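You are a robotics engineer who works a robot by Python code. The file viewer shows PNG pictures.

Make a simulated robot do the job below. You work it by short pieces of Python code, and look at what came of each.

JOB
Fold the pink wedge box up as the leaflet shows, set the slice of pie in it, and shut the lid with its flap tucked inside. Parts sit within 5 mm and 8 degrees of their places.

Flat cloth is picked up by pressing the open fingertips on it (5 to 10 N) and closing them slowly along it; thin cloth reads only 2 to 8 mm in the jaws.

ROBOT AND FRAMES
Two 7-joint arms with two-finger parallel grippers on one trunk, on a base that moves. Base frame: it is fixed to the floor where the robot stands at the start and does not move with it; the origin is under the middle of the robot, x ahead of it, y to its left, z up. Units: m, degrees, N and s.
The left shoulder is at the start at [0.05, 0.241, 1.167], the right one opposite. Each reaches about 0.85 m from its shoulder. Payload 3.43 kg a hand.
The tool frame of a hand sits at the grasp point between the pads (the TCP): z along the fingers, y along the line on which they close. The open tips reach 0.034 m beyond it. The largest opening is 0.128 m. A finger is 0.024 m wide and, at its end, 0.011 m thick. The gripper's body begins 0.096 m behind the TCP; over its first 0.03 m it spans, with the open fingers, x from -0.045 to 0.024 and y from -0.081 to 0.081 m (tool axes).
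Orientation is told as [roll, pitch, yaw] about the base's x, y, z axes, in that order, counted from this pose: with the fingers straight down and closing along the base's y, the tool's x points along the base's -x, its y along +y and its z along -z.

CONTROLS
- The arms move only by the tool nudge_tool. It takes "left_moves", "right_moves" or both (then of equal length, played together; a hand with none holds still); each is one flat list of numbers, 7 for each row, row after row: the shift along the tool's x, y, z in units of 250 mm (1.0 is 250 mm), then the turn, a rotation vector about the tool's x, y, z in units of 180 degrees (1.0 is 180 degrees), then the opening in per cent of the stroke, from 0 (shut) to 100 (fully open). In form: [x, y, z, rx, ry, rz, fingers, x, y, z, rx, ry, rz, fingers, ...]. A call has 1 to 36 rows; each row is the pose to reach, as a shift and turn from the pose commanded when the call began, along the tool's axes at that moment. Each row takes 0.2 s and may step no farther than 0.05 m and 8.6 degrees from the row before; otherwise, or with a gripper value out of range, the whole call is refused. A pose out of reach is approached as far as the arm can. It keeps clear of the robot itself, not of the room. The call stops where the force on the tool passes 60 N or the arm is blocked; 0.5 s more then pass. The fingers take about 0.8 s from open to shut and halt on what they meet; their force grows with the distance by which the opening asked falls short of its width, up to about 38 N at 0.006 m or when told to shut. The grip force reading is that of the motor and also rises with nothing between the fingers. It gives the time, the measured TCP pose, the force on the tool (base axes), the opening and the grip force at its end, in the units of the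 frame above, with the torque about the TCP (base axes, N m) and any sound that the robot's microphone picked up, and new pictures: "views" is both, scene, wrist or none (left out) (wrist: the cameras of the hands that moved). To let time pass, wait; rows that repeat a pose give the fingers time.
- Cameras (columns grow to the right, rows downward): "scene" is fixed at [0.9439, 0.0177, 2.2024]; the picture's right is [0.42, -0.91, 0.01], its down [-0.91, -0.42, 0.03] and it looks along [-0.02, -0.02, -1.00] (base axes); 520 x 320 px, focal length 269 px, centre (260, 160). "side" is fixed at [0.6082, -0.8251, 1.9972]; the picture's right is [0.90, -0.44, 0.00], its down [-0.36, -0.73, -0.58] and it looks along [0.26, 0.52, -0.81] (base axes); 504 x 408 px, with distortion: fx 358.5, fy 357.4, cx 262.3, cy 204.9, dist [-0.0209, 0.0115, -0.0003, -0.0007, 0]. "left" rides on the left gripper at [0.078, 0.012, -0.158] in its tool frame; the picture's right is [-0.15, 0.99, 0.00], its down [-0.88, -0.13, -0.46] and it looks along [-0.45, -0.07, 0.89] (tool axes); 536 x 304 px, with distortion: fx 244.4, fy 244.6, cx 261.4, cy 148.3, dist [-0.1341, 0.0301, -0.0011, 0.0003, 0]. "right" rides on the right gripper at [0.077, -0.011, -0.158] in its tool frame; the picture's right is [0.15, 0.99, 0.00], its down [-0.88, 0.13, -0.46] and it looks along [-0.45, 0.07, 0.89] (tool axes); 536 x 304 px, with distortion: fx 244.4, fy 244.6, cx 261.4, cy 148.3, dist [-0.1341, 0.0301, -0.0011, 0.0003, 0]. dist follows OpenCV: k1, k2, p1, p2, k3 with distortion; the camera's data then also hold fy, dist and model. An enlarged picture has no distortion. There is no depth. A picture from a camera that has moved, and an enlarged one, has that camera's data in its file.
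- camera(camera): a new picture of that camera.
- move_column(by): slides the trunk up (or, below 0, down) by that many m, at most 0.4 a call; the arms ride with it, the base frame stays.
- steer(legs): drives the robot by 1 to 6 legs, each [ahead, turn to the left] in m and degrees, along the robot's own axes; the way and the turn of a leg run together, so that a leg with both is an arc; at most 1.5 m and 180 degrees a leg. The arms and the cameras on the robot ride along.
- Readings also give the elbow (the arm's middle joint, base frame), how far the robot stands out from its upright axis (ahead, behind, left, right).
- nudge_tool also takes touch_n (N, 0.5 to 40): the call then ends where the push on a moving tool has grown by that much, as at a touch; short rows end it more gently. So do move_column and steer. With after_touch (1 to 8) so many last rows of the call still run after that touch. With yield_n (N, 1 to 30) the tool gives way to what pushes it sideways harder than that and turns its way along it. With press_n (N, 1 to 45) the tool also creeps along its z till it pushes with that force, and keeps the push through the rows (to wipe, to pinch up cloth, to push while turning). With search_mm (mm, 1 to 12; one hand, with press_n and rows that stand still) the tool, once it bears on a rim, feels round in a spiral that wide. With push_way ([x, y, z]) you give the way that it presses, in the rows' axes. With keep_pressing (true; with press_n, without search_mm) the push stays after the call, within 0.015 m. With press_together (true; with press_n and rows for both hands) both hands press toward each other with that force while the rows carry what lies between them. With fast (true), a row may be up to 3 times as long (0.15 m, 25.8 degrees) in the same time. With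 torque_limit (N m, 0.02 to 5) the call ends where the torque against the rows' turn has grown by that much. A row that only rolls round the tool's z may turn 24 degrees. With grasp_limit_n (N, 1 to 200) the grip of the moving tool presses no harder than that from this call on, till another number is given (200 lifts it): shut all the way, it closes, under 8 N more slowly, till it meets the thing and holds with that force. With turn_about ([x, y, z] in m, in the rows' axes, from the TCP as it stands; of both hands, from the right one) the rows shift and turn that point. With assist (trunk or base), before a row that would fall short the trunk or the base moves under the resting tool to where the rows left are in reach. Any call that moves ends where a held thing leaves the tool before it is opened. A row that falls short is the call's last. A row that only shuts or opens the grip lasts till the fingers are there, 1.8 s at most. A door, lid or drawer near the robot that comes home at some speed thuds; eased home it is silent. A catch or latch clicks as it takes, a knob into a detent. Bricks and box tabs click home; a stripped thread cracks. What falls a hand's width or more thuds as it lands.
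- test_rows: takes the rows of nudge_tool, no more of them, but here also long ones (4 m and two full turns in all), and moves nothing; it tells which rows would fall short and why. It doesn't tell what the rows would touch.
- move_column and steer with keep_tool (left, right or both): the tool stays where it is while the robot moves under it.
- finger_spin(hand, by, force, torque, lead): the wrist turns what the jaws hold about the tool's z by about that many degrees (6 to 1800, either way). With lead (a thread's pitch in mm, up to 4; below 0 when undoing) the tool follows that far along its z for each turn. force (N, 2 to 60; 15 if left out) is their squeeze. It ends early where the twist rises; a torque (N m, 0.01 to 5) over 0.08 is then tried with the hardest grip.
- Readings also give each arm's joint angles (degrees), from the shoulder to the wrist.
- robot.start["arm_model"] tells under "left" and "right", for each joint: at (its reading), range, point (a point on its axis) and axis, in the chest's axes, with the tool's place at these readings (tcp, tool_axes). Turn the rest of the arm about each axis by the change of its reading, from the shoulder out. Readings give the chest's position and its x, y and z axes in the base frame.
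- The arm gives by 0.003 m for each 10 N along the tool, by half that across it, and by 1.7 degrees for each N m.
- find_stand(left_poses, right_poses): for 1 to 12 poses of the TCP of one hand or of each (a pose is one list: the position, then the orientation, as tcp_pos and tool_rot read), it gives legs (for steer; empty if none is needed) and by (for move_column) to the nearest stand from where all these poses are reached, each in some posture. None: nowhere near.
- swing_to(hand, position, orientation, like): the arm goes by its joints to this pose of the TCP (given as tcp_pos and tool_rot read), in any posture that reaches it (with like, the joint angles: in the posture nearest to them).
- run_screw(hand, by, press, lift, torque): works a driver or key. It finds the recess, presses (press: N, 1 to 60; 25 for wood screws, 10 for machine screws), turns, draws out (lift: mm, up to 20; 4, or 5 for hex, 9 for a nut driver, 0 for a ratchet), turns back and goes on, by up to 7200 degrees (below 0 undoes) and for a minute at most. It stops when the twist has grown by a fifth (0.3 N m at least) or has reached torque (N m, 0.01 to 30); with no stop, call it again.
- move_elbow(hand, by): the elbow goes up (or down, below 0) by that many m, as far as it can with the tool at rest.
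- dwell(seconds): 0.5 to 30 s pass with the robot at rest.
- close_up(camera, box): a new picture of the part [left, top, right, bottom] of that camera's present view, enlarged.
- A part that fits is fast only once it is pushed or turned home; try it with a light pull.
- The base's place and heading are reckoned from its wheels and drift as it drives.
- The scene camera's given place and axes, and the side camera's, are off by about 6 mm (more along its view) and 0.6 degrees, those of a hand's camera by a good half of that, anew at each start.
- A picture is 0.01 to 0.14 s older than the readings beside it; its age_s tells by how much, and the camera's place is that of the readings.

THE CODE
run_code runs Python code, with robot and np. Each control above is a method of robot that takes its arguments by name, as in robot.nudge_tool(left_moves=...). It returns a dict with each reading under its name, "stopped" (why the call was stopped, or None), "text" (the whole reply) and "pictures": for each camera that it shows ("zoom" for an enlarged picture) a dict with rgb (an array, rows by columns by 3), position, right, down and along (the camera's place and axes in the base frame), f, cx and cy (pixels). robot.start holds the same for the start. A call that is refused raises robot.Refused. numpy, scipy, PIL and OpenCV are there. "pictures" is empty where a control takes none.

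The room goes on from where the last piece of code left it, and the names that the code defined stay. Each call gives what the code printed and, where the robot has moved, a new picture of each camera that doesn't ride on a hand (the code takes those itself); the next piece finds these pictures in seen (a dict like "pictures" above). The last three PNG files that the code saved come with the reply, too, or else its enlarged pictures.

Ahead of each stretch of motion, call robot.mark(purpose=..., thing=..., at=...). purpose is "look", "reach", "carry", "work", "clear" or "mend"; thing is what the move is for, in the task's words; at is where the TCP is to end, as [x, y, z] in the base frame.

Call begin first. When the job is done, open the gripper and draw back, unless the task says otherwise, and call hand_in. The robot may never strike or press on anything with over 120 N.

Request:
begin()

```text
The code runs in /workdir/runs/start0.
time: 0.0
left_tcp_pos: [0.432, 0.4569, 1.1142]
left_tool_rot: [0.0, 0.1, 0.0]
left_force: [0.5, 0.0, -0.3]
left_moment: [-0.01, -0.01, -0.01]
left_width: 0.128
left_finger_force: 0.1
left_joint angles: [-20.7, 125.9, 22.5, 85.1, 123.4, -90.6, 8.9]
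left_elbow: [0.1345, 0.49, 1.3351]
right_tcp_pos: [0.3728, 0.0032, 1.1821]
right_tool_rot: [0.1, 0.0, 0.1]
right_force: [0.1, 0.7, 0.7]
right_moment: [-0.02, 0.0, -0.03]
right_width: 0.1281
right_finger_force: 0.0
right_joint angles: [130.3, 10.9, -93.0, 85.2, -50.8, 97.6, -104.0]
right_elbow: [0.2832, -0.2791, 1.3674]
trunk travel left (down, up): [-0.338, 0.063]
robot x, y, heading: [-0.0029, -0.0042, 0.1]
stands out: [0.478, 0.28, 0.555, 0.337]
chest position: [-0.0005, 0.0, 1.1678]
chest axes: [[1.0, 0.0, 0.0], [0.0, 1.0, 0.0], [0.0, 0.0, 1.0]]
at 0 s; pictures: scene, side
```

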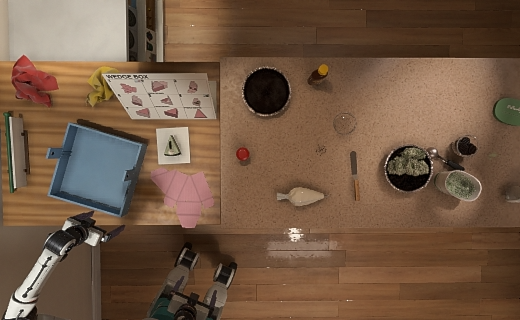

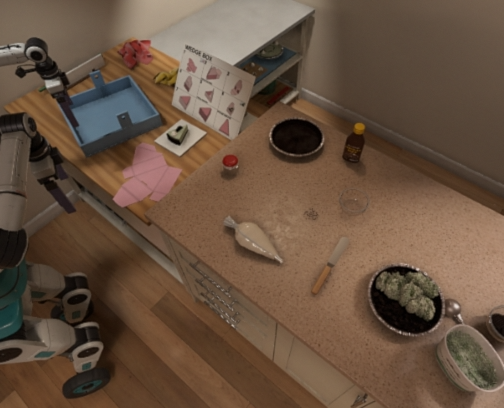

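```python
from PIL import Image
import json
print(robot.start.keys())
print(robot.start["arm_model"])
def save(p,name):
    Image.fromarray(np.asarray(p['rgb']).astype(np.uint8)).save(name)
r=robot.close_up(camera="side",box=[165,35,265,145])
print(r['text']); 
for k,v in r['pictures'].items(): print(k,{a:(b if a!='rgb' else b.shape) for a,b in v.items()})
save(r['pictures']['zoom'],'a.png')
r=robot.close_up(camera="scene",box=[95,62,225,132]); save(r['pictures']['zoom'],'b.png')
r=robot.close_up(camera="scene",box=[130,120,240,235]); save(r['pictures']['zoom'],'c.png')
```

```text
dict_keys(['stopped', 'text', 'time', 'left_tcp_pos', 'left_tool_rot', 'left_force', 'left_moment', 'left_width', 'left_finger_force', 'left_joint angles', 'left_elbow', 'right_tcp_pos', 'right_tool_rot', 'right_force', 'right_moment', 'right_width', 'right_finger_force', 'right_joint angles', 'right_elbow', 'trunk travel left (down, up)', 'robot x, y, heading', 'stands out', 'chest position', 'chest axes', 'pictures', 'arm_model'])
{'left': {'at': [-20.66, 125.93, 22.52, 85.11, 123.37, -90.62, 8.95], 'range': [[-66.0, 170.0], [-23.0, 147.0], [-147.0, 147.0], [2.0, 144.0], [-164.0, 164.0], [-115.0, 115.0], [-172.0, 172.0]], 'point': [[0.05, 0.1768, 0.0], [0.05, 0.2412, 0.0], [0.0693, 0.3165, 0.0511], [0.1336, 0.4877, 0.1695], [0.2309, 0.4893, 0.1816], [0.4325, 0.4577, 0.1838], [0.4325, 0.4577, 0.1288]], 'axis': [[0.0, -1.0, 0.0], [0.9357, 0.0, -0.3528], [-0.207, -0.8098, -0.549], [0.0944, 0.542, -0.8351], [-0.9879, 0.1549, -0.0112], [-0.1549, -0.9879, -0.0001], [-0.0004, 0.0, 1.0]], 'slides': [False, False, False, False, False, False, False], 'tcp': [0.4326, 0.4577, -0.0522], 'tool_axes': [[-1.0, -0.0007, -0.0004], [-0.0007, 1.0, 0.0], [0.0004, 0.0, -1.0]]}, 'right': {'at': [130.34, 10.88, -93.05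, 85.18, -50.82, 97.6, -104.0], 'range': [[-66.0, 170.0], [-23.0, 147.0], [-147.0, 147.0], [2.0, 144.0], [-164.0, 164.0], [-115.0, 115.0], [-172.0, 172.0]], 'point': [[0.05, -0.1767, 0.0], [0.05, -0.2411, 0.0], [0.1196, -0.2587, 0.0591], [0.2856, -0.2801, 0.1987], [0.3233, -0.1932, 0.2241], [0.3723, 0.0029, 0.2516], [0.3724, 0.003, 0.1966]], 'axis': [[0.0, -1.0, 0.0], [0.6473, 0.0, -0.7623], [0.7486, -0.1888, 0.6356], [-0.6387, 0.0522, 0.7677], [0.2403, 0.9613, 0.1346], [-0.9701, 0.2426, -0.0007], [0.0013, 0.0022, -1.0]], 'slides': [False, False, False, False, False, False, False], 'tcp': [0.3726, 0.0034, 0.0156], 'tool_axes': [[-1.0, 0.0008, -0.0013], [0.0008, 1.0, 0.0022], [0.0013, 0.0022, -1.0]]}}
3.68 times; it has an f, cx and cy of its own
zoom {'position': array([ 0.6082, -0.8251,  1.9972]), 'right': array([ 0.8981, -0.4398,  0.    ]), 'down': array([-0.3573, -0.7296, -0.5831]), 'along': array([ 0.2564,  0.5237, -0.8124]), 'f': 1318.2, 'cx': 426.4, 'cy': 629.2, 'age_s': 0.081, 'rgb': (408, 504, 3)}
at 0 s; pictures: a.png, b.png, c.png
```

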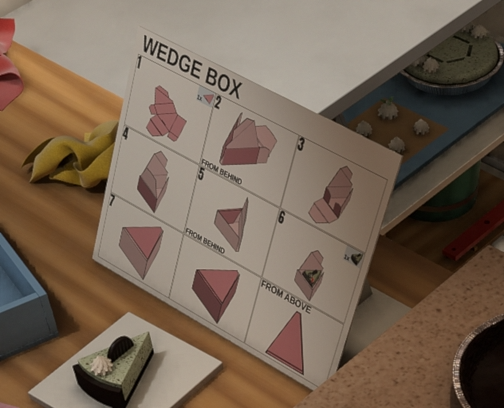

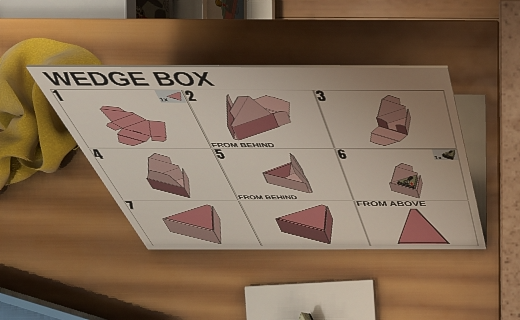

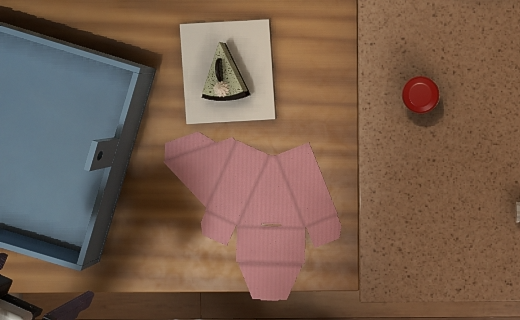

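```python
import cv2
def zoom(cam,box,name=None,up=1):
    r=robot.close_up(camera=cam,box=box); p=r['pictures']['zoom']
    if name:
        im=Image.fromarray(np.asarray(p['rgb']).astype(np.uint8))
        if up!=1: im=im.resize((int(im.width*up),int(im.height*up)),Image.LANCZOS)
        im.save(name)
    return p
def grid(ps,name,n=2,up=1):
    ims=[np.asarray(p['rgb']).astype(np.uint8) for p in ps]
    while len(ims)%n: ims.append(ims[0]*0)
    a=np.vstack([np.hstack(ims[i:i+n]) for i in range(0,len(ims),n)])
    im=Image.fromarray(a); im=im.resize((int(im.width*up),int(im.height*up)),Image.LANCZOS); im.save(name)
cs=[(168,110),(248,140),(333,195),(153,180),(232,223),(312,275),(141,250),(215,295),(286,345)]
ps=[]
for c in cs:
    u=(c[0]-426.4)/1318.2*358.5+262.3; v=(c[1]-629.2)/1318.2*357.4+204.9
    ps.append(zoom('side',[u-16,v-13,u+16,v+13]))
grid(ps[:4],'a.png',up=1.3);grid(ps[4:8],'b.png',up=1.3)
zoom('scene',[140,162,225,232],'c.png',2.5)
```

```text
at 0 s; pictures: a.png, b.png, c.png
```

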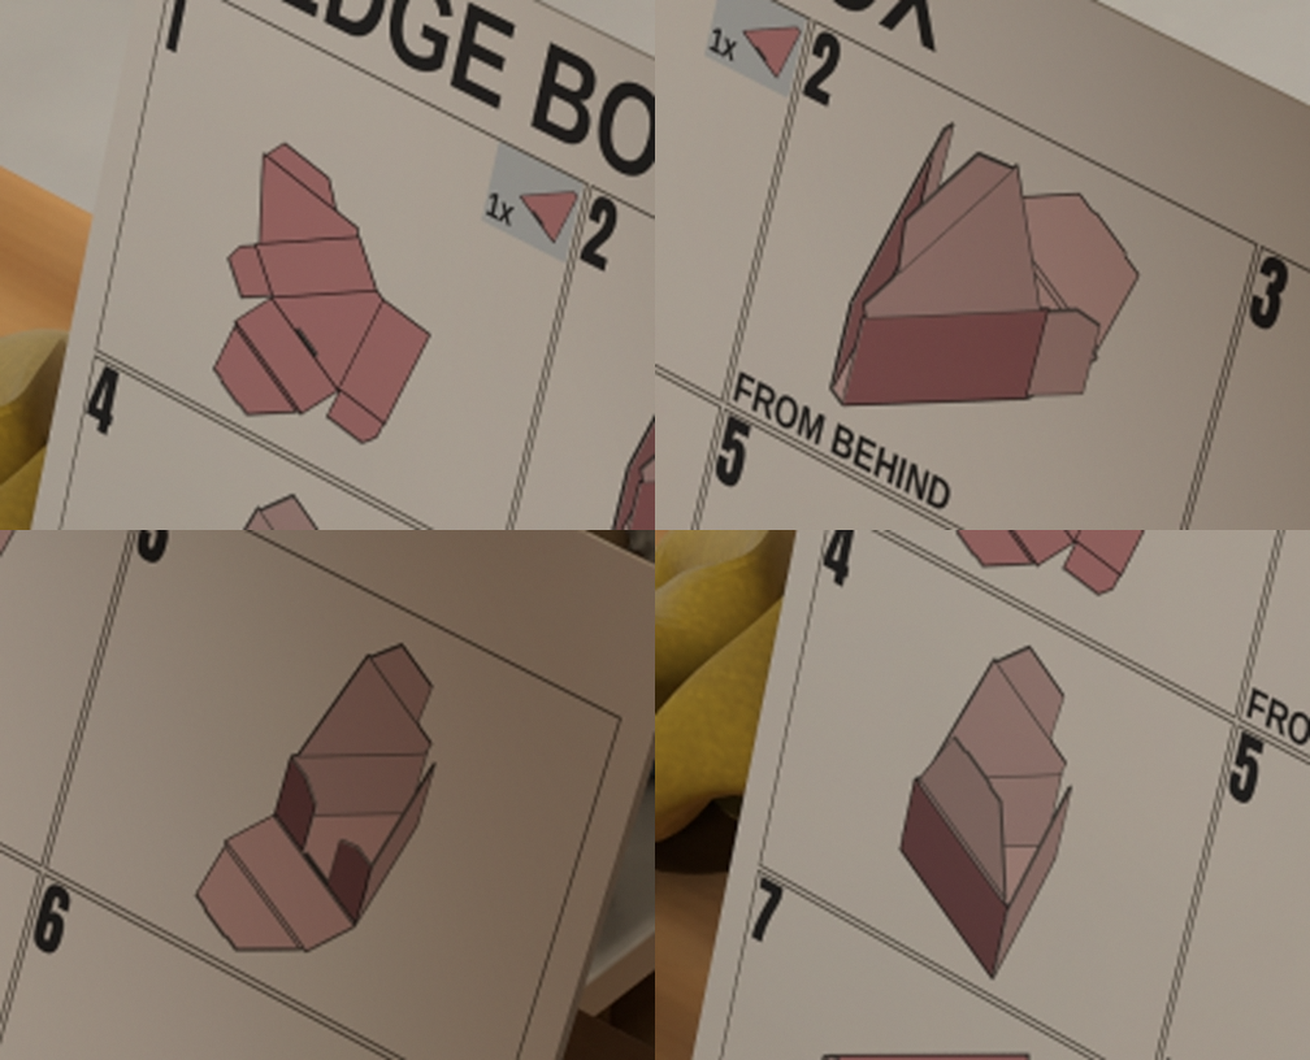

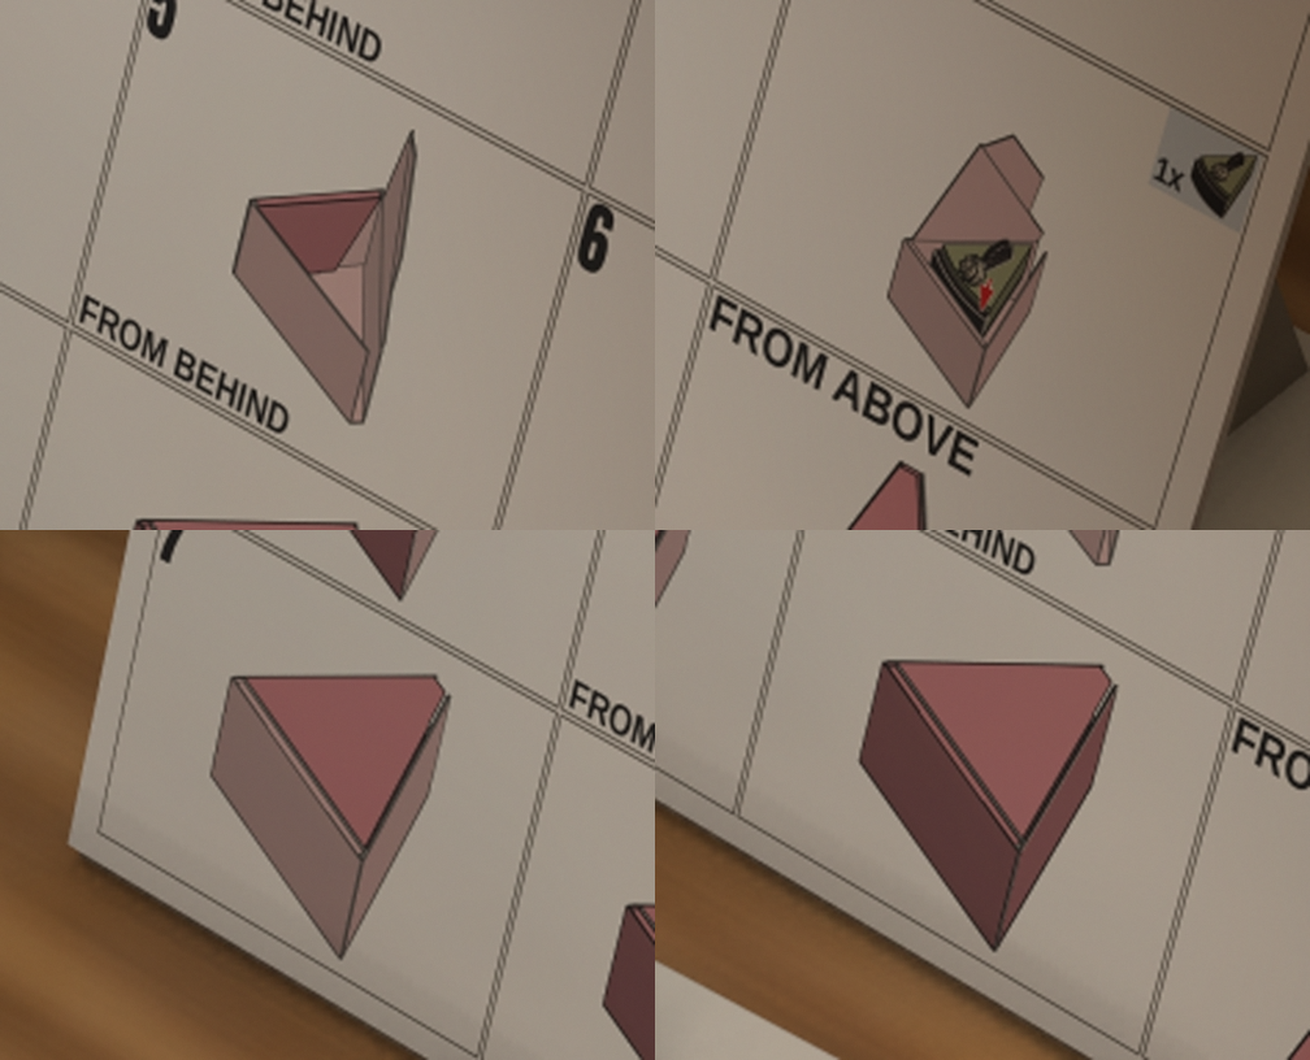

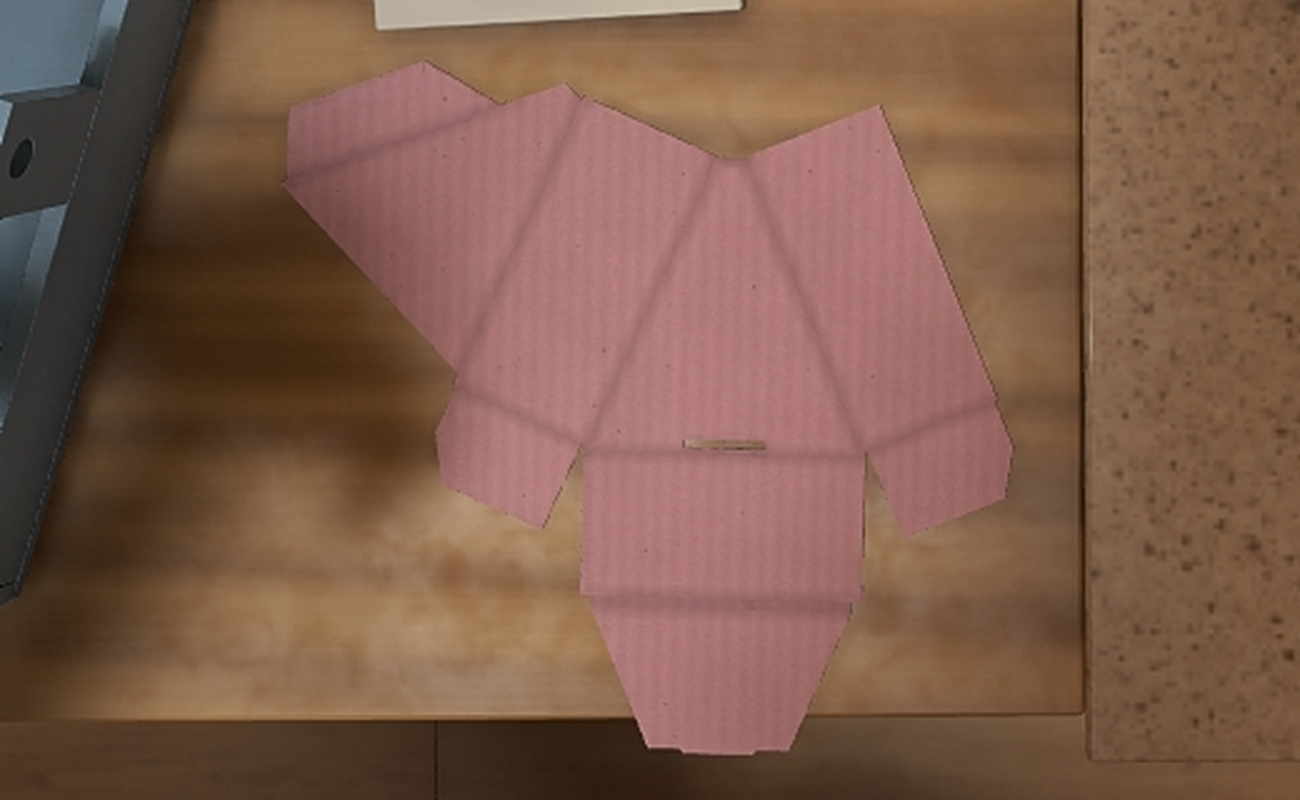

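```python
pS=zoom('side',[105,138,190,212],'a.png',2.5)
pT=zoom('scene',[140,162,225,232],'c.png',2.5)
pl=robot.camera(camera='left')['pictures']['left']; pr=robot.camera(camera='right')['pictures']['right']
grid([pl,pr],'b.png',n=1,up=2)
for p in (pS,pT,pl,pr): print({a:(b if a!='rgb' else b.shape) for a,b in p.items()})
```

```text
{'position': array([ 0.6082, -0.8251,  1.9972]), 'right': array([ 0.8981, -0.4398,  0.    ]), 'down': array([-0.3573, -0.7296, -0.5831]), 'along': array([ 0.2564,  0.5237, -0.8124]), 'f': 1966.2, 'cx': 883.0, 'cy': 369.0, 'age_s': 0.081, 'rgb': (408, 504, 3)}
{'position': array([0.9439, 0.0177, 2.2024]), 'right': array([ 0.4163, -0.9092,  0.013 ]), 'down': array([-0.909 , -0.4158,  0.0299]), 'along': array([-0.0217, -0.0243, -0.9995]), 'f': 1227.8, 'cx': 614.3, 'cy': -9.1, 'age_s': 0.084, 'rgb': (320, 520, 3)}
{'position': array([0.3561, 0.4696, 1.2747]), 'right': array([1.468e-01, 9.892e-01, 8.000e-04]), 'down': array([ 0.8807, -0.131 ,  0.4552]), 'along': array([ 0.4503, -0.0661, -0.8905]), 'f': 244.4, 'cx': 261.4, 'cy': 148.3, 'fy': 244.6, 'dist': array([-0.1341,  0.0301, -0.0011,  0.0003,  0.    ]), 'model': 'radial', 'age_s': 0.086, 'rgb': (304, 536, 3)}
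{'position': array([ 0.2953, -0.0079,  1.3418]), 'right': array([-0.1456,  0.9893,  0.0022]), 'down': array([0.88  , 0.1285, 0.4573]), 'along': array([ 0.4522,  0.0685, -0.8893]), 'f': 244.4, 'cx': 261.4, 'cy': 148.3, 'fy': 244.6, 'dist': array([-0.1341,  0.0301, -0.0011,  0.0003,  0.    ]), 'model': 'radial', 'age_s': 0.082, 'rgb': (304, 536, 3)}
at 0 s; pictures: a.png, c.png, b.png
```

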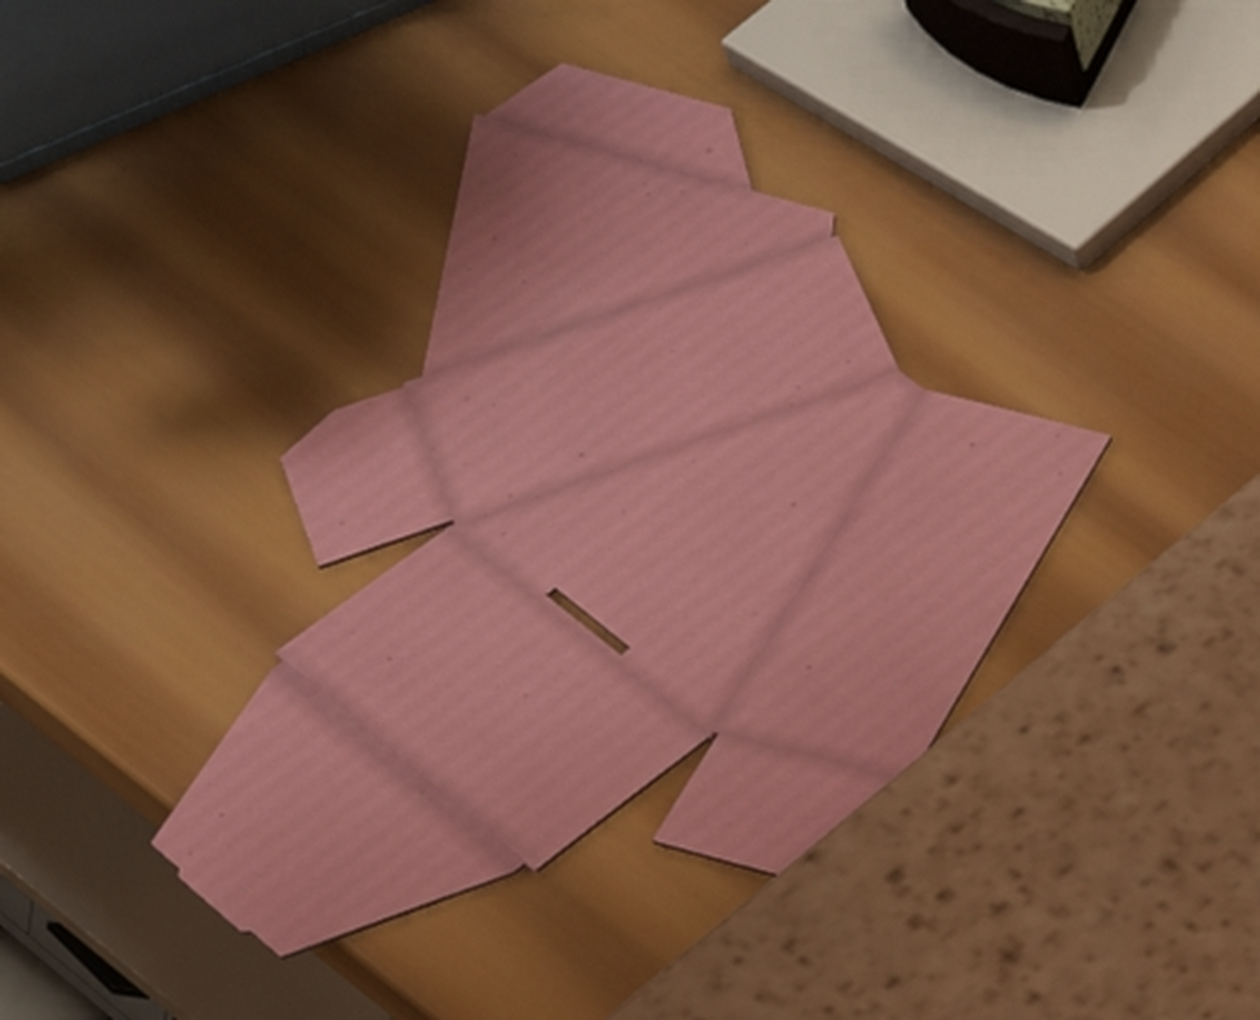

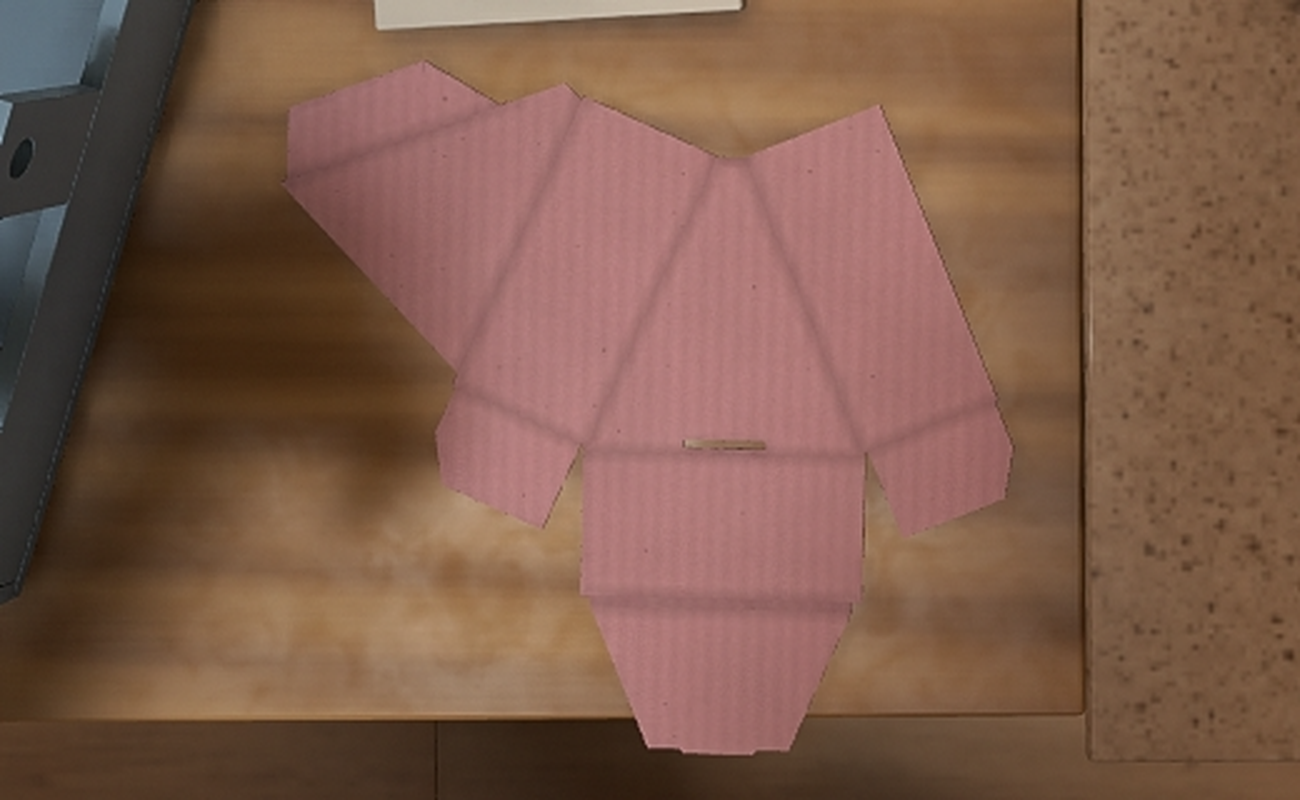

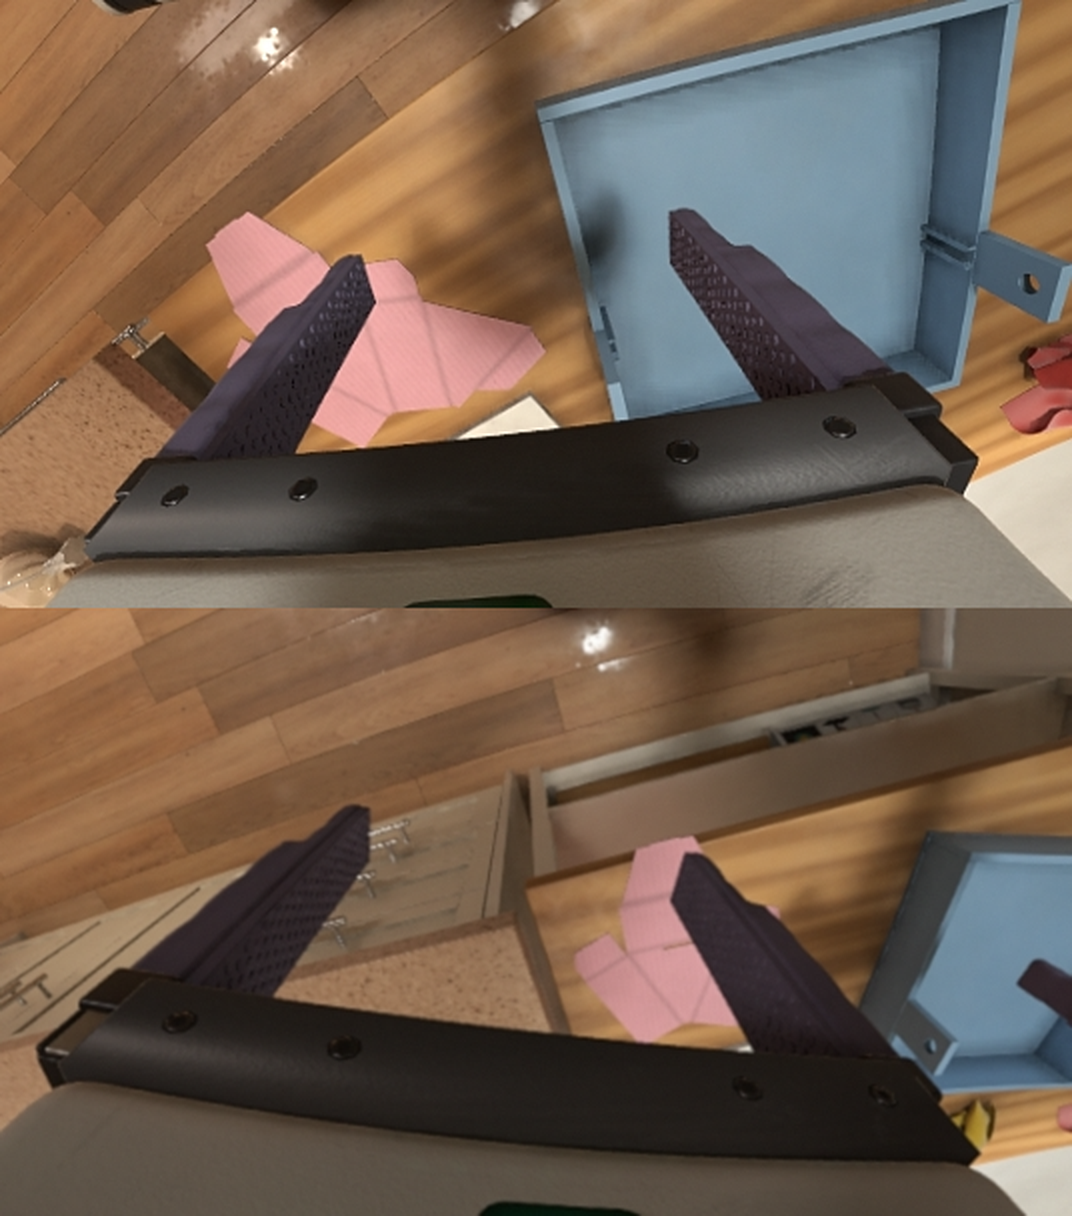

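```python
np.set_printoptions(precision=4,suppress=True,linewidth=160)
def ray(p,u,v,up=1):
    u=(u+0.5)/up-0.5; v=(v+0.5)/up-0.5
    if 'dist' in p:
        K=np.array([[p['f'],0,p['cx']],[0,p['fy'],p['cy']],[0,0,1]])
        x,y=cv2.undistortPoints(np.array([[[u,v]]],float),K,np.array(p['dist']))[0,0]
    else: x=(u-p['cx'])/p['f']; y=(v-p['cy'])/p['f']
    d=np.array(p['right'])*x+np.array(p['down'])*y+np.array(p['along'])
    return np.array(p['position']),d/np.linalg.norm(d)
def tri(rs):
    A=np.zeros((3,3));b=np.zeros(3)
    for o,d in rs:
        M=np.eye(3)-np.outer(d,d);A+=M;b+=M@o
    x=np.linalg.solve(A,b)
    return x,[float(np.linalg.norm(np.cross(x-o,d))) for o,d in rs]
def onz(p,u,v,z,up=1):
    o,d=ray(p,u,v,up); return o+d*(z-o[2])/d[2]
def proj(p,X,up=1):
    d=np.array(X)-np.array(p['position']); z=d@np.array(p['along']); x=d@np.array(p['right'])/z; y=d@np.array(p['down'])/z
    if 'dist' in p:
        k1,k2,p1,p2,k3=p['dist']; r2=x*x+y*y; g=1+k1*r2+k2*r2*r2
        x,y=x*g+2*p1*x*y+p2*(r2+2*x*x),y*g+p1*(r2+2*y*y)+2*p2*x*y
    return np.stack([(x*p['f']+p['cx']+.5)*up-.5,(y*p.get('fy',p['f'])+p['cy']+.5)*up-.5],-1)
pts={'flapA':((424,60),(730,108)),'flapB':((290,108),(563,64)),'lidcorner':((283,184),(476,115)),'flaproot':((501,104),(751,190)),'lidtip':((567,83),(833,213)),
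'Ltopfront':((585,98),(836,236)),'tipL':((716,157),(899,371)),'tipR':((749,157),(922,388)),'Rtopfront':((880,104),(1111,436)),
'Rear_in':((911,536),(654,840)),'baseR':((865,454),(715,733)),'baseL':((583,448),(453,525)),'Lear_in':((543,528),(320,566)),'Lear_o':((441,484),(281,458)),'Lear_o2':((436,432),(334,410)),
'backL':((581,594),(277,657)),'backR':((862,598),(537,870)),'inL':((648,747),(152,843)),'inR':((790,750),(282,956)),'tabL':((681,752),(178,876)),'tabR':((754,754),(244,932)),'slotL':((684,440),(555,589)),'slotR':((765,442),(630,648))}
W={}
for k,(a,b) in pts.items():
    x,e=tri([ray(pT,*a,2.5),ray(pS,*b,2.5)]); W[k]=x; print(k,x,np.round(e,4))
print('with hands')
for k,a,b in [('inL',(264,221),(698,842-608)),('inR',(206,245),(637,850-608)),('Rtopfront',(366,445),(641,1041-608)),('flapB',(545,349),None),('Rear_in',None,(611,935-608))]:
    rs=[ray(pT,*pts[k][0],2.5),ray(pS,*pts[k][1],2.5)]
    if a: rs.append(ray(pl,*a,2))
    if b: rs.append(ray(pr,*b,2))
    print(k,*tri(rs)); 
    if a and b: print('  hands only',tri(rs[2:]))
p1=zoom('side',[140,105,220,170],'a.png',2)
p2=zoom('scene',[143,120,203,170],'b.png',2)
p3=zoom('side',[40,40,290,260],'c.png',2.5)
```

```text
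flapA [0.6805 0.4116 0.8582] [0.0003 0.0003]
flapB [0.6371 0.4562 0.8573] [0.0005 0.0005]
lidcorner [0.6056 0.4454 0.8577] [0.0005 0.0005]
flaproot [0.6764 0.3736 0.8574] [0.0001 0.0001]
lidtip [0.6969 0.3509 0.8587] [0. 0.]
Ltopfront [0.6945 0.341  0.8587] [0.0004 0.0004]
tipL [0.6949 0.2787 0.8572] [0.0009 0.0009]
tipR [0.7001 0.2656 0.8598] [0.0004 0.0004]
Rtopfront [0.7456 0.2231 0.8581] [0.0005 0.0005]
Rear_in [0.5776 0.1328 0.8586] [0.0001 0.0001]
baseR [0.6031 0.1658 0.8565] [0.0015 0.0015]
baseL [0.5542 0.2793 0.8559] [0.0014 0.0014]
Lear_in [0.5143 0.281  0.8557] [0.0011 0.0011]
Lear_o [0.5137 0.3295 0.8554] [0.0013 0.0013]
Lear_o2 [0.5335 0.3408 0.8562] [0.0008 0.0008]
backL [0.4939 0.2543 0.853 ] [0.0014 0.0014]
backR [0.5433 0.1412 0.8543] [0.001 0.001]
inL [0.4452 0.1994 0.8553] [0.0017 0.0017]
inR [0.4699 0.142  0.8561] [0.0016 0.0016]
tabL [0.4489 0.1854 0.8541] [0.0019 0.0019]
tabR [0.4618 0.1557 0.8557] [0.0018 0.0018]
slotL [0.5755 0.2406 0.8561] [0.0012 0.0012]
slotR [0.5896 0.2079 0.8567] [0.0012 0.0012]
with hands
inL [0.4466 0.2048 0.8495] [0.006554533215271024, 0.0011560565689070273, 0.010068730721321287, 0.004172788503157816]
  hands only (array([0.4502, 0.2078, 0.846 ]), [0.006397492192160336, 0.006397492192160211])
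inR [0.4668 0.1425 0.8519] [0.0004025744026437245, 0.004425326896819865, 0.0019484024884187847, 0.005608043587845321]
  hands only (array([0.4648, 0.1412, 0.8516]), [0.00347755497327328, 0.003477554973273454])
Rtopfront [0.742  0.2247 0.8457] [0.0013657960011987324, 0.008638446861707547, 0.003227764437132816, 0.009141641018397284]
  hands only (array([0.7383, 0.2216, 0.8438]), [0.004756525053242793, 0.004756525053242672])
flapB [0.6351 0.455  0.8552] [0.0022940673861090916, 0.003241203448259225, 0.005285084847168146]
Rear_in [0.5744 0.1372 0.8487] [0.003559519183585947, 0.004229648963070298, 0.0038188714030979423]
at 0 s; pictures: a.png, b.png, c.png
```

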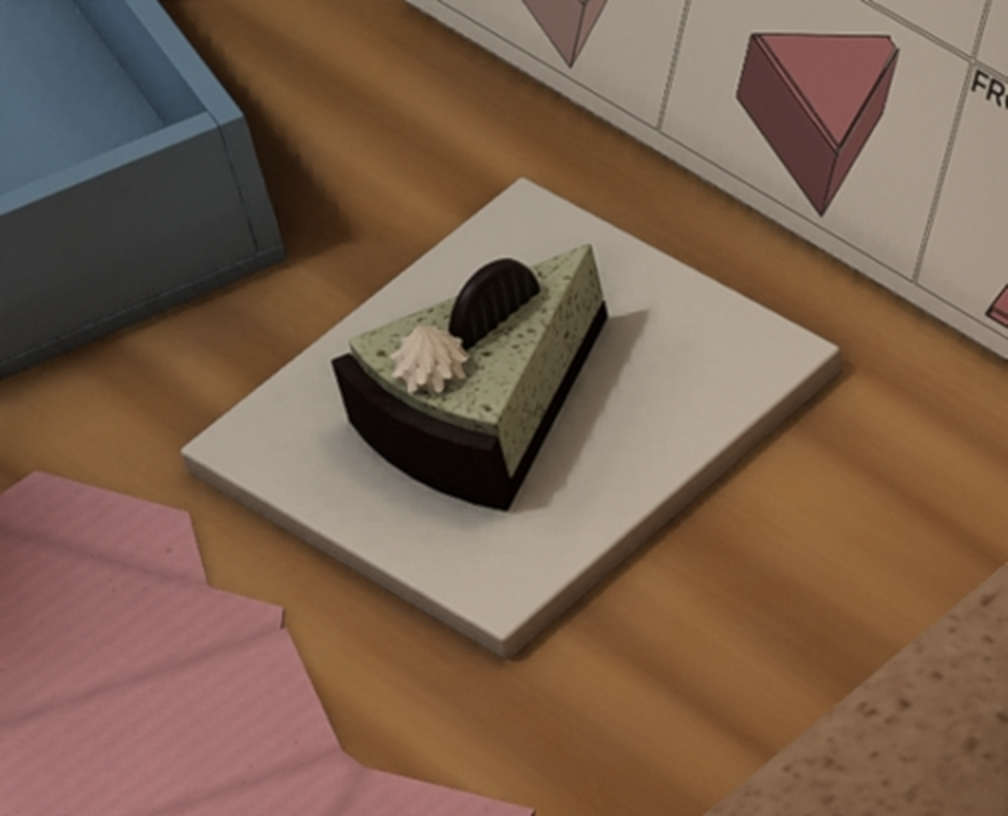

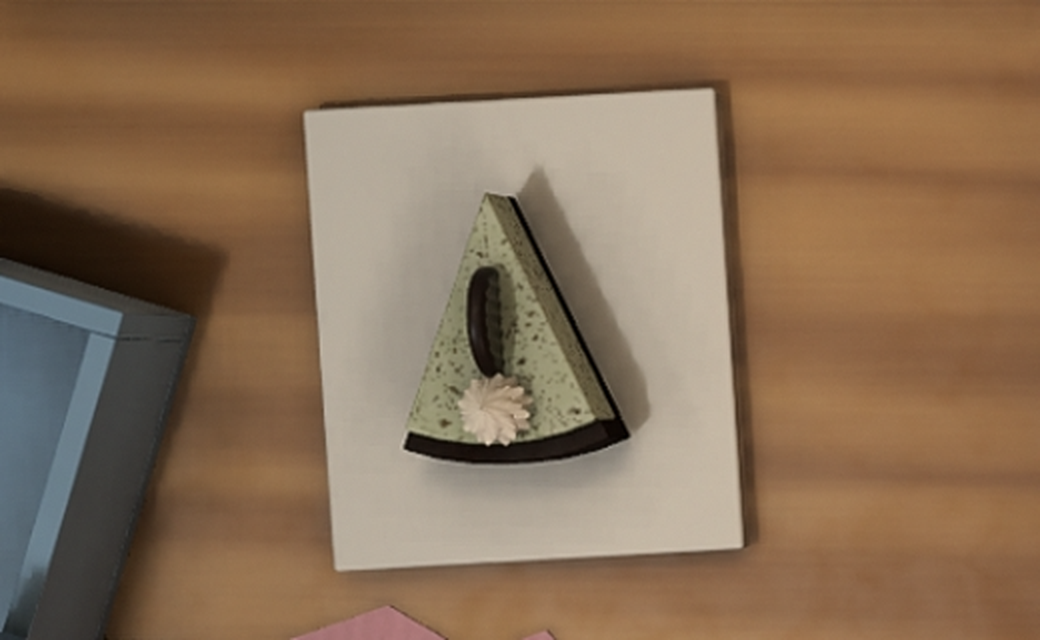

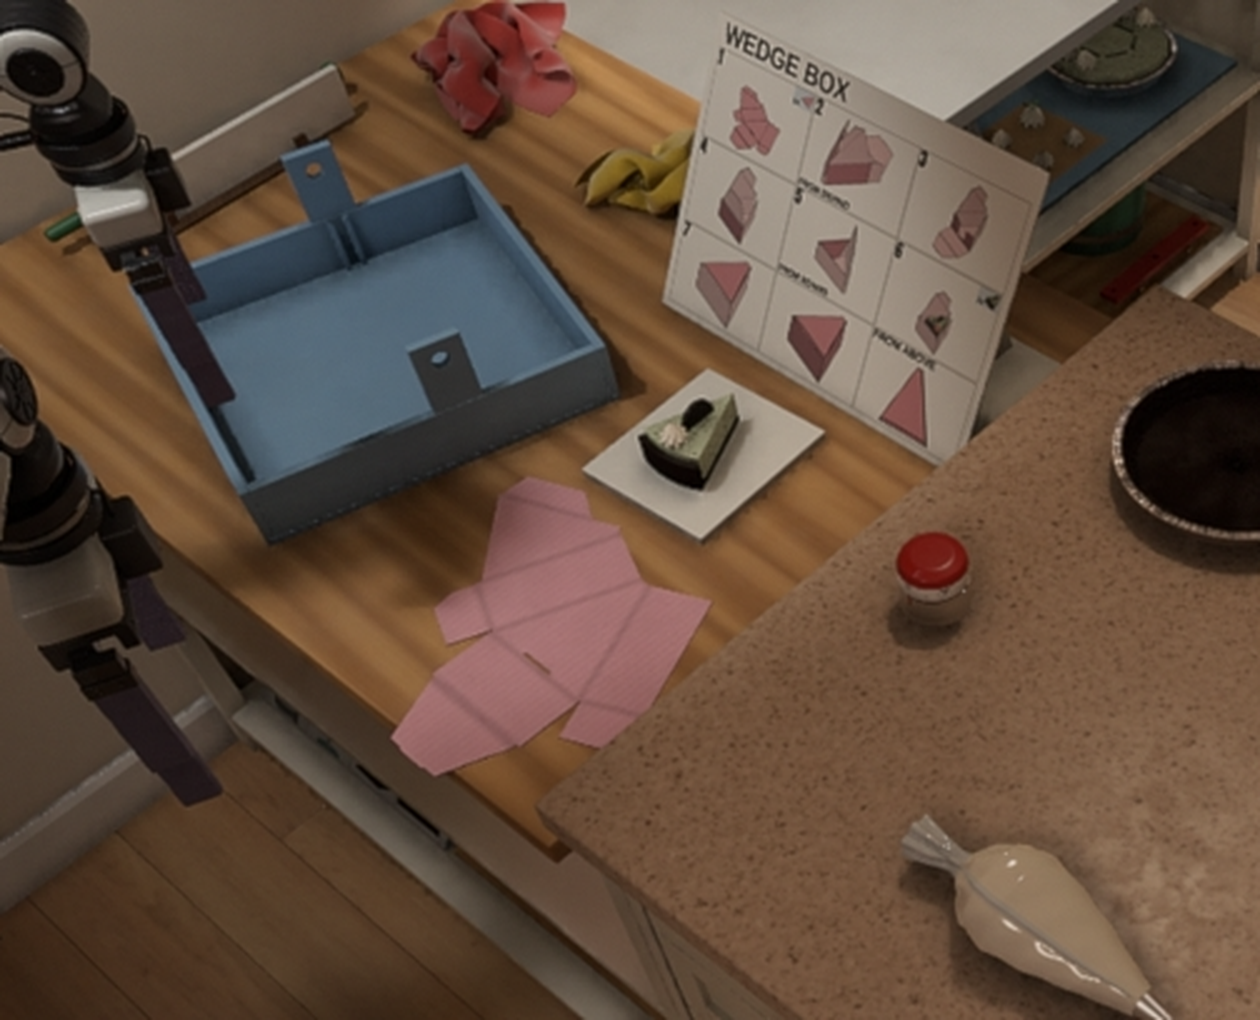

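```python
Z0=0.852
P={k:onz(pT,*a,Z0,2.5) for k,(a,b) in pts.items()}
for k,a in {'Rtopback':(998,402),'Rear_o2':(1014,448),'Rear_o':(1005,499),'Ltopback':(454,387),'lidroot':(459,372),'strip2L':(597,612),'strip2R':(851,615),'tabledgeL':(0,722),'tabledgeR':(1083,713)}.items(): P[k]=onz(pT,*a,Z0,2.5)
O=(P['baseL']+P['baseR'])/2; ax=(P['tipL']+P['tipR'])/2-(P['inL']+P['inR'])/2; ax/=np.linalg.norm(ax); ay=np.array([-ax[1],ax[0],0])
print(O,np.degrees(np.arctan2(ax[1],ax[0])))
def loc(X): d=np.array(X)-O; return np.array([d@ax,d@ay,d[2]])*1000
for k in P: print(k,loc(P[k]).round(1))
print('pie')
for k,a,b in [('tiptop',(487,193),(590,245)),('tipbot',(515,199),(607,316)),('Rbot',(630,436),(508,511)),('Rtop',(596,419),(497,425)),('Ltop',(409,432),(349,342)),('Lcrust',(403,449),(332,360)),('Rcrust',(608,437),(497,451)),('cream',(492,408),(424,328)),('plate1',(304,112),(523,178)),('plate2',(714,89),(838,348)),('plate3',(743,547),(504,641)),('plate4',(336,571),(181,452))]:
    x,e=tri([ray(p2,*a,2),ray(p1,*b,2)]); print(k,x,loc(x).round(1),np.round(e,4))
x,e=tri([ray(p2,122,312,2),ray(p1,243,116,2)]);print('tray top corner',loc(x),e)
x,e=tri([ray(pT,1090,760,2.5),ray(p3,538,803,2.5)]);print('counter corner',x,loc(x),e)
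zoom('side',[10,130,100,220],'a.png',2)
zoom('side',[20,55,100,135],'b.png',2)
p4=zoom('scene',[30,100,270,260],'c.png',2.5)
```

```text
[0.576  0.2237 0.852 ] 22.857702926000282
flapA [168.6 135.    0. ]
flapB [145.8 193.    0. ]
lidcorner [112.3 195.5   0. ]
flaproot [150.3 101.    0. ]
lidtip [160.3  72.3   0. ]
Ltopfront [154.   64.3   0. ]
tipL [129.7   6.5   0. ]
tipR [130.1  -8.    0. ]
Rtopfront [155.2 -64.8   0. ]
Rear_in [-35.4 -83.    0. ]
baseR [  0.4 -61.9   0. ]
baseL [-0.4 61.9  0. ]
Lear_in [-36.3  78.7   0. ]
Lear_o [-18.1 123.9   0. ]
Lear_o2 [  4.9 126.5   0. ]
backL [-65.1  61.4   0. ]
backR [-63.5 -62.1   0. ]
inL [-132.4   30.5    0. ]
inR [-132.  -32.    0.]
tabL [-134.2   16.     0. ]
tabR [-134.2  -16.2    0. ]
slotL [ 4.4 17.7  0. ]
slotR [  4.5 -17.9   0. ]
Rtopback [  25.1 -119.9    0. ]
Rear_o2 [   4.9 -127.4    0. ]
Rear_o [ -17.8 -124.     0. ]
Ltopback [ 25. 119.  -0.]
lidroot [ 31.7 117.    0. ]
strip2L [-72.9  54.2   0. ]
strip2R [-71.2 -57.5   0. ]
tabledgeL [-128.9  315.1    0. ]
tabledgeR [-112.1 -160.9    0. ]
pie
tiptop [0.8454 0.4273 0.9051] [327.3  83.   53.1] [0.0005 0.0005]
tipbot [0.8455 0.4272 0.8714] [327.3  82.9  19.4] [0.0002 0.0002]
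Rbot [0.781  0.3501 0.8696] [237.9  36.9  17.6] [0.0004 0.0004]
Rtop [0.7856 0.3557 0.9041] [244.4  40.2  52.1] [0.0004 0.0004]
Ltop [0.752  0.4171 0.9052] [237.3 109.9  53.2] [0.0002 0.0002]
Lcrust [0.7445 0.4184 0.8987] [230.9 114.   46.7] [0.0004 0.0004]
Rcrust [0.7816 0.3499 0.8986] [238.4  36.5  46.6] [0.0013 0.0013]
cream [0.7753 0.3864 0.9276] [246.8  72.6  75.6] [0.0007 0.0007]
plate1 [0.8423 0.5148 0.8693] [358.4 164.9  17.3] [0. 0.]
plate2 [0.9156 0.3755 0.8703] [371.9   8.   18.3] [0.0004 0.0004]
plate3 [0.7598 0.2934 0.8672] [196.4  -7.2  15.2] [0.0007 0.0007]
plate4 [0.6859 0.4324 0.867 ] [182.3 149.7  15. ] [0.0005 0.0005]
tray top corner [278.3392 209.8933  72.6284] [0.00032260087539726773, 0.00032260087539745996]
counter corner [0.5445 0.0195 0.9295] [-108.3915 -175.8382   77.4703] [0.002552502136411858, 0.0025525021364118487]
at 0 s; pictures: a.png, b.png, c.png
```

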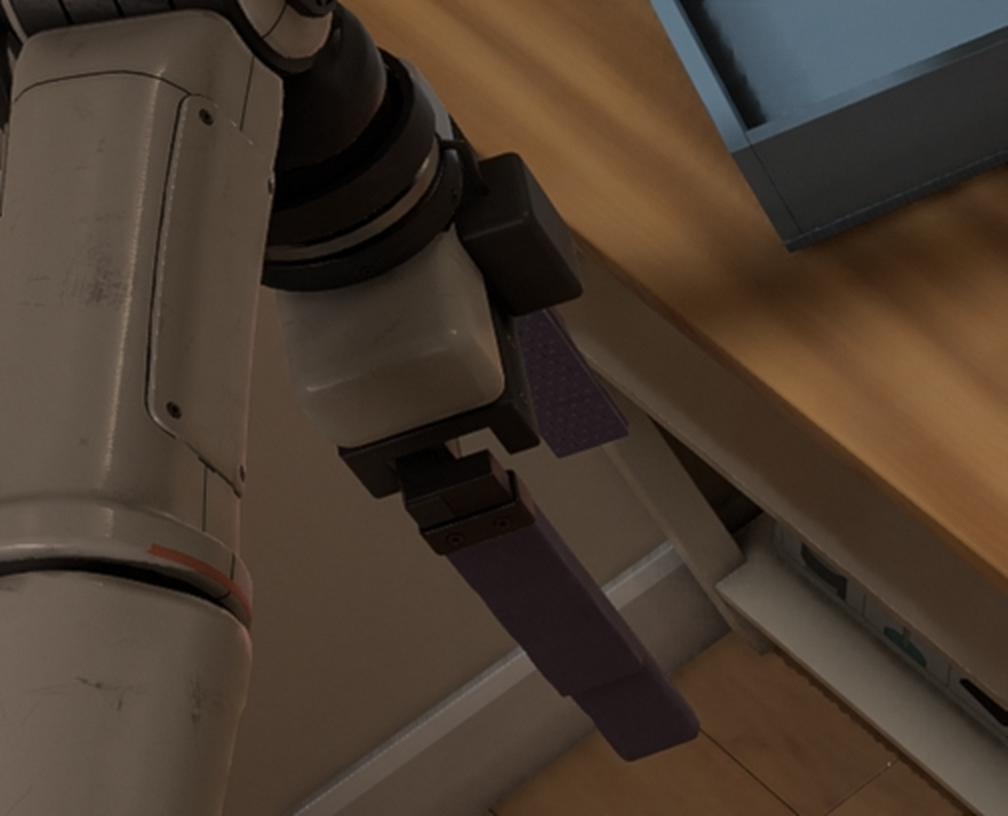

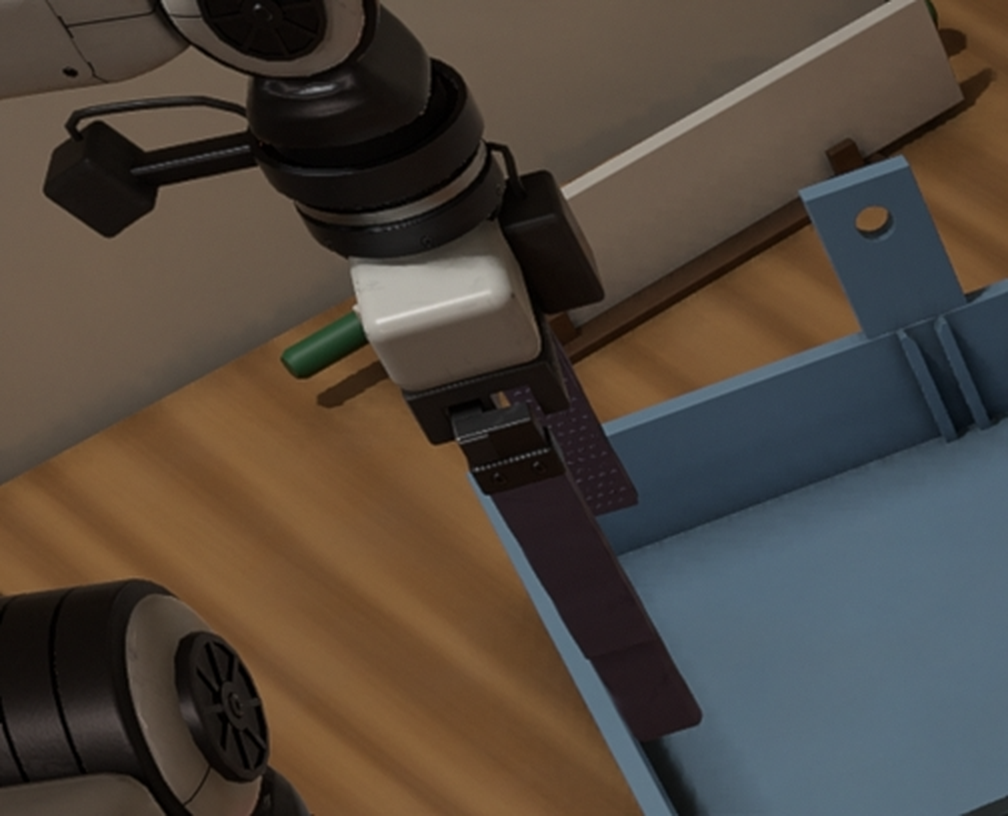

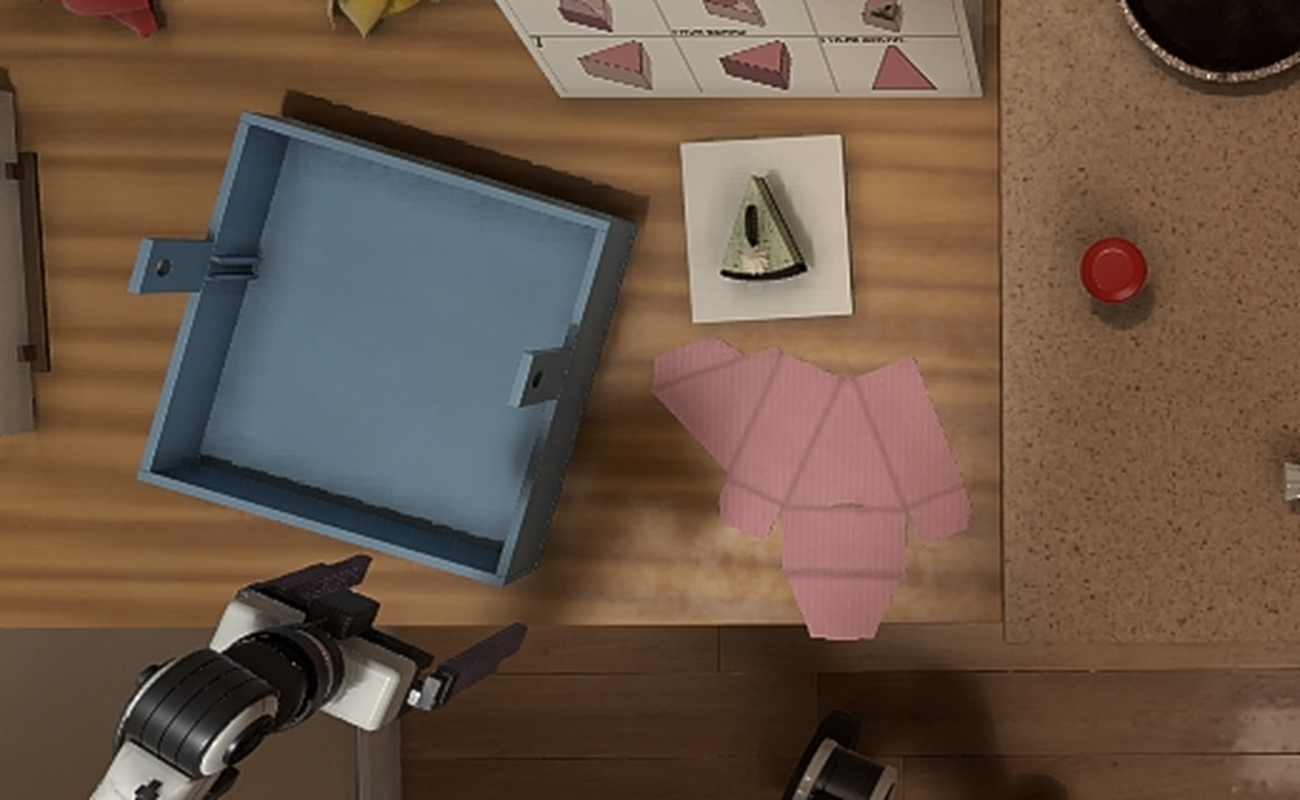

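```python
q1=zoom('scene',[103,218,131,240]); q2=zoom('scene',[72,205,102,227]); 
q3=zoom('left',[120,115,210,185]); q4=zoom('left',[320,95,410,165]); q5=zoom('right',[490,165,536,215]); q6=zoom('right',[110,90,200,160])
grid([q1,q2],'a.png',up=1.4); grid([q3,q4,q5,q6],'b.png',up=1.3)
q7=zoom('side',[0,240,200,408]); q8=zoom('side',[160,112,196,142]); q9=zoom('side',[60,188,94,218]); q10=zoom('side',[135,172,165,196])
grid([q7,q8,q9,q10],'c.png',up=1.3)
```

```text
at 0 s; pictures: a.png, b.png, c.png
```

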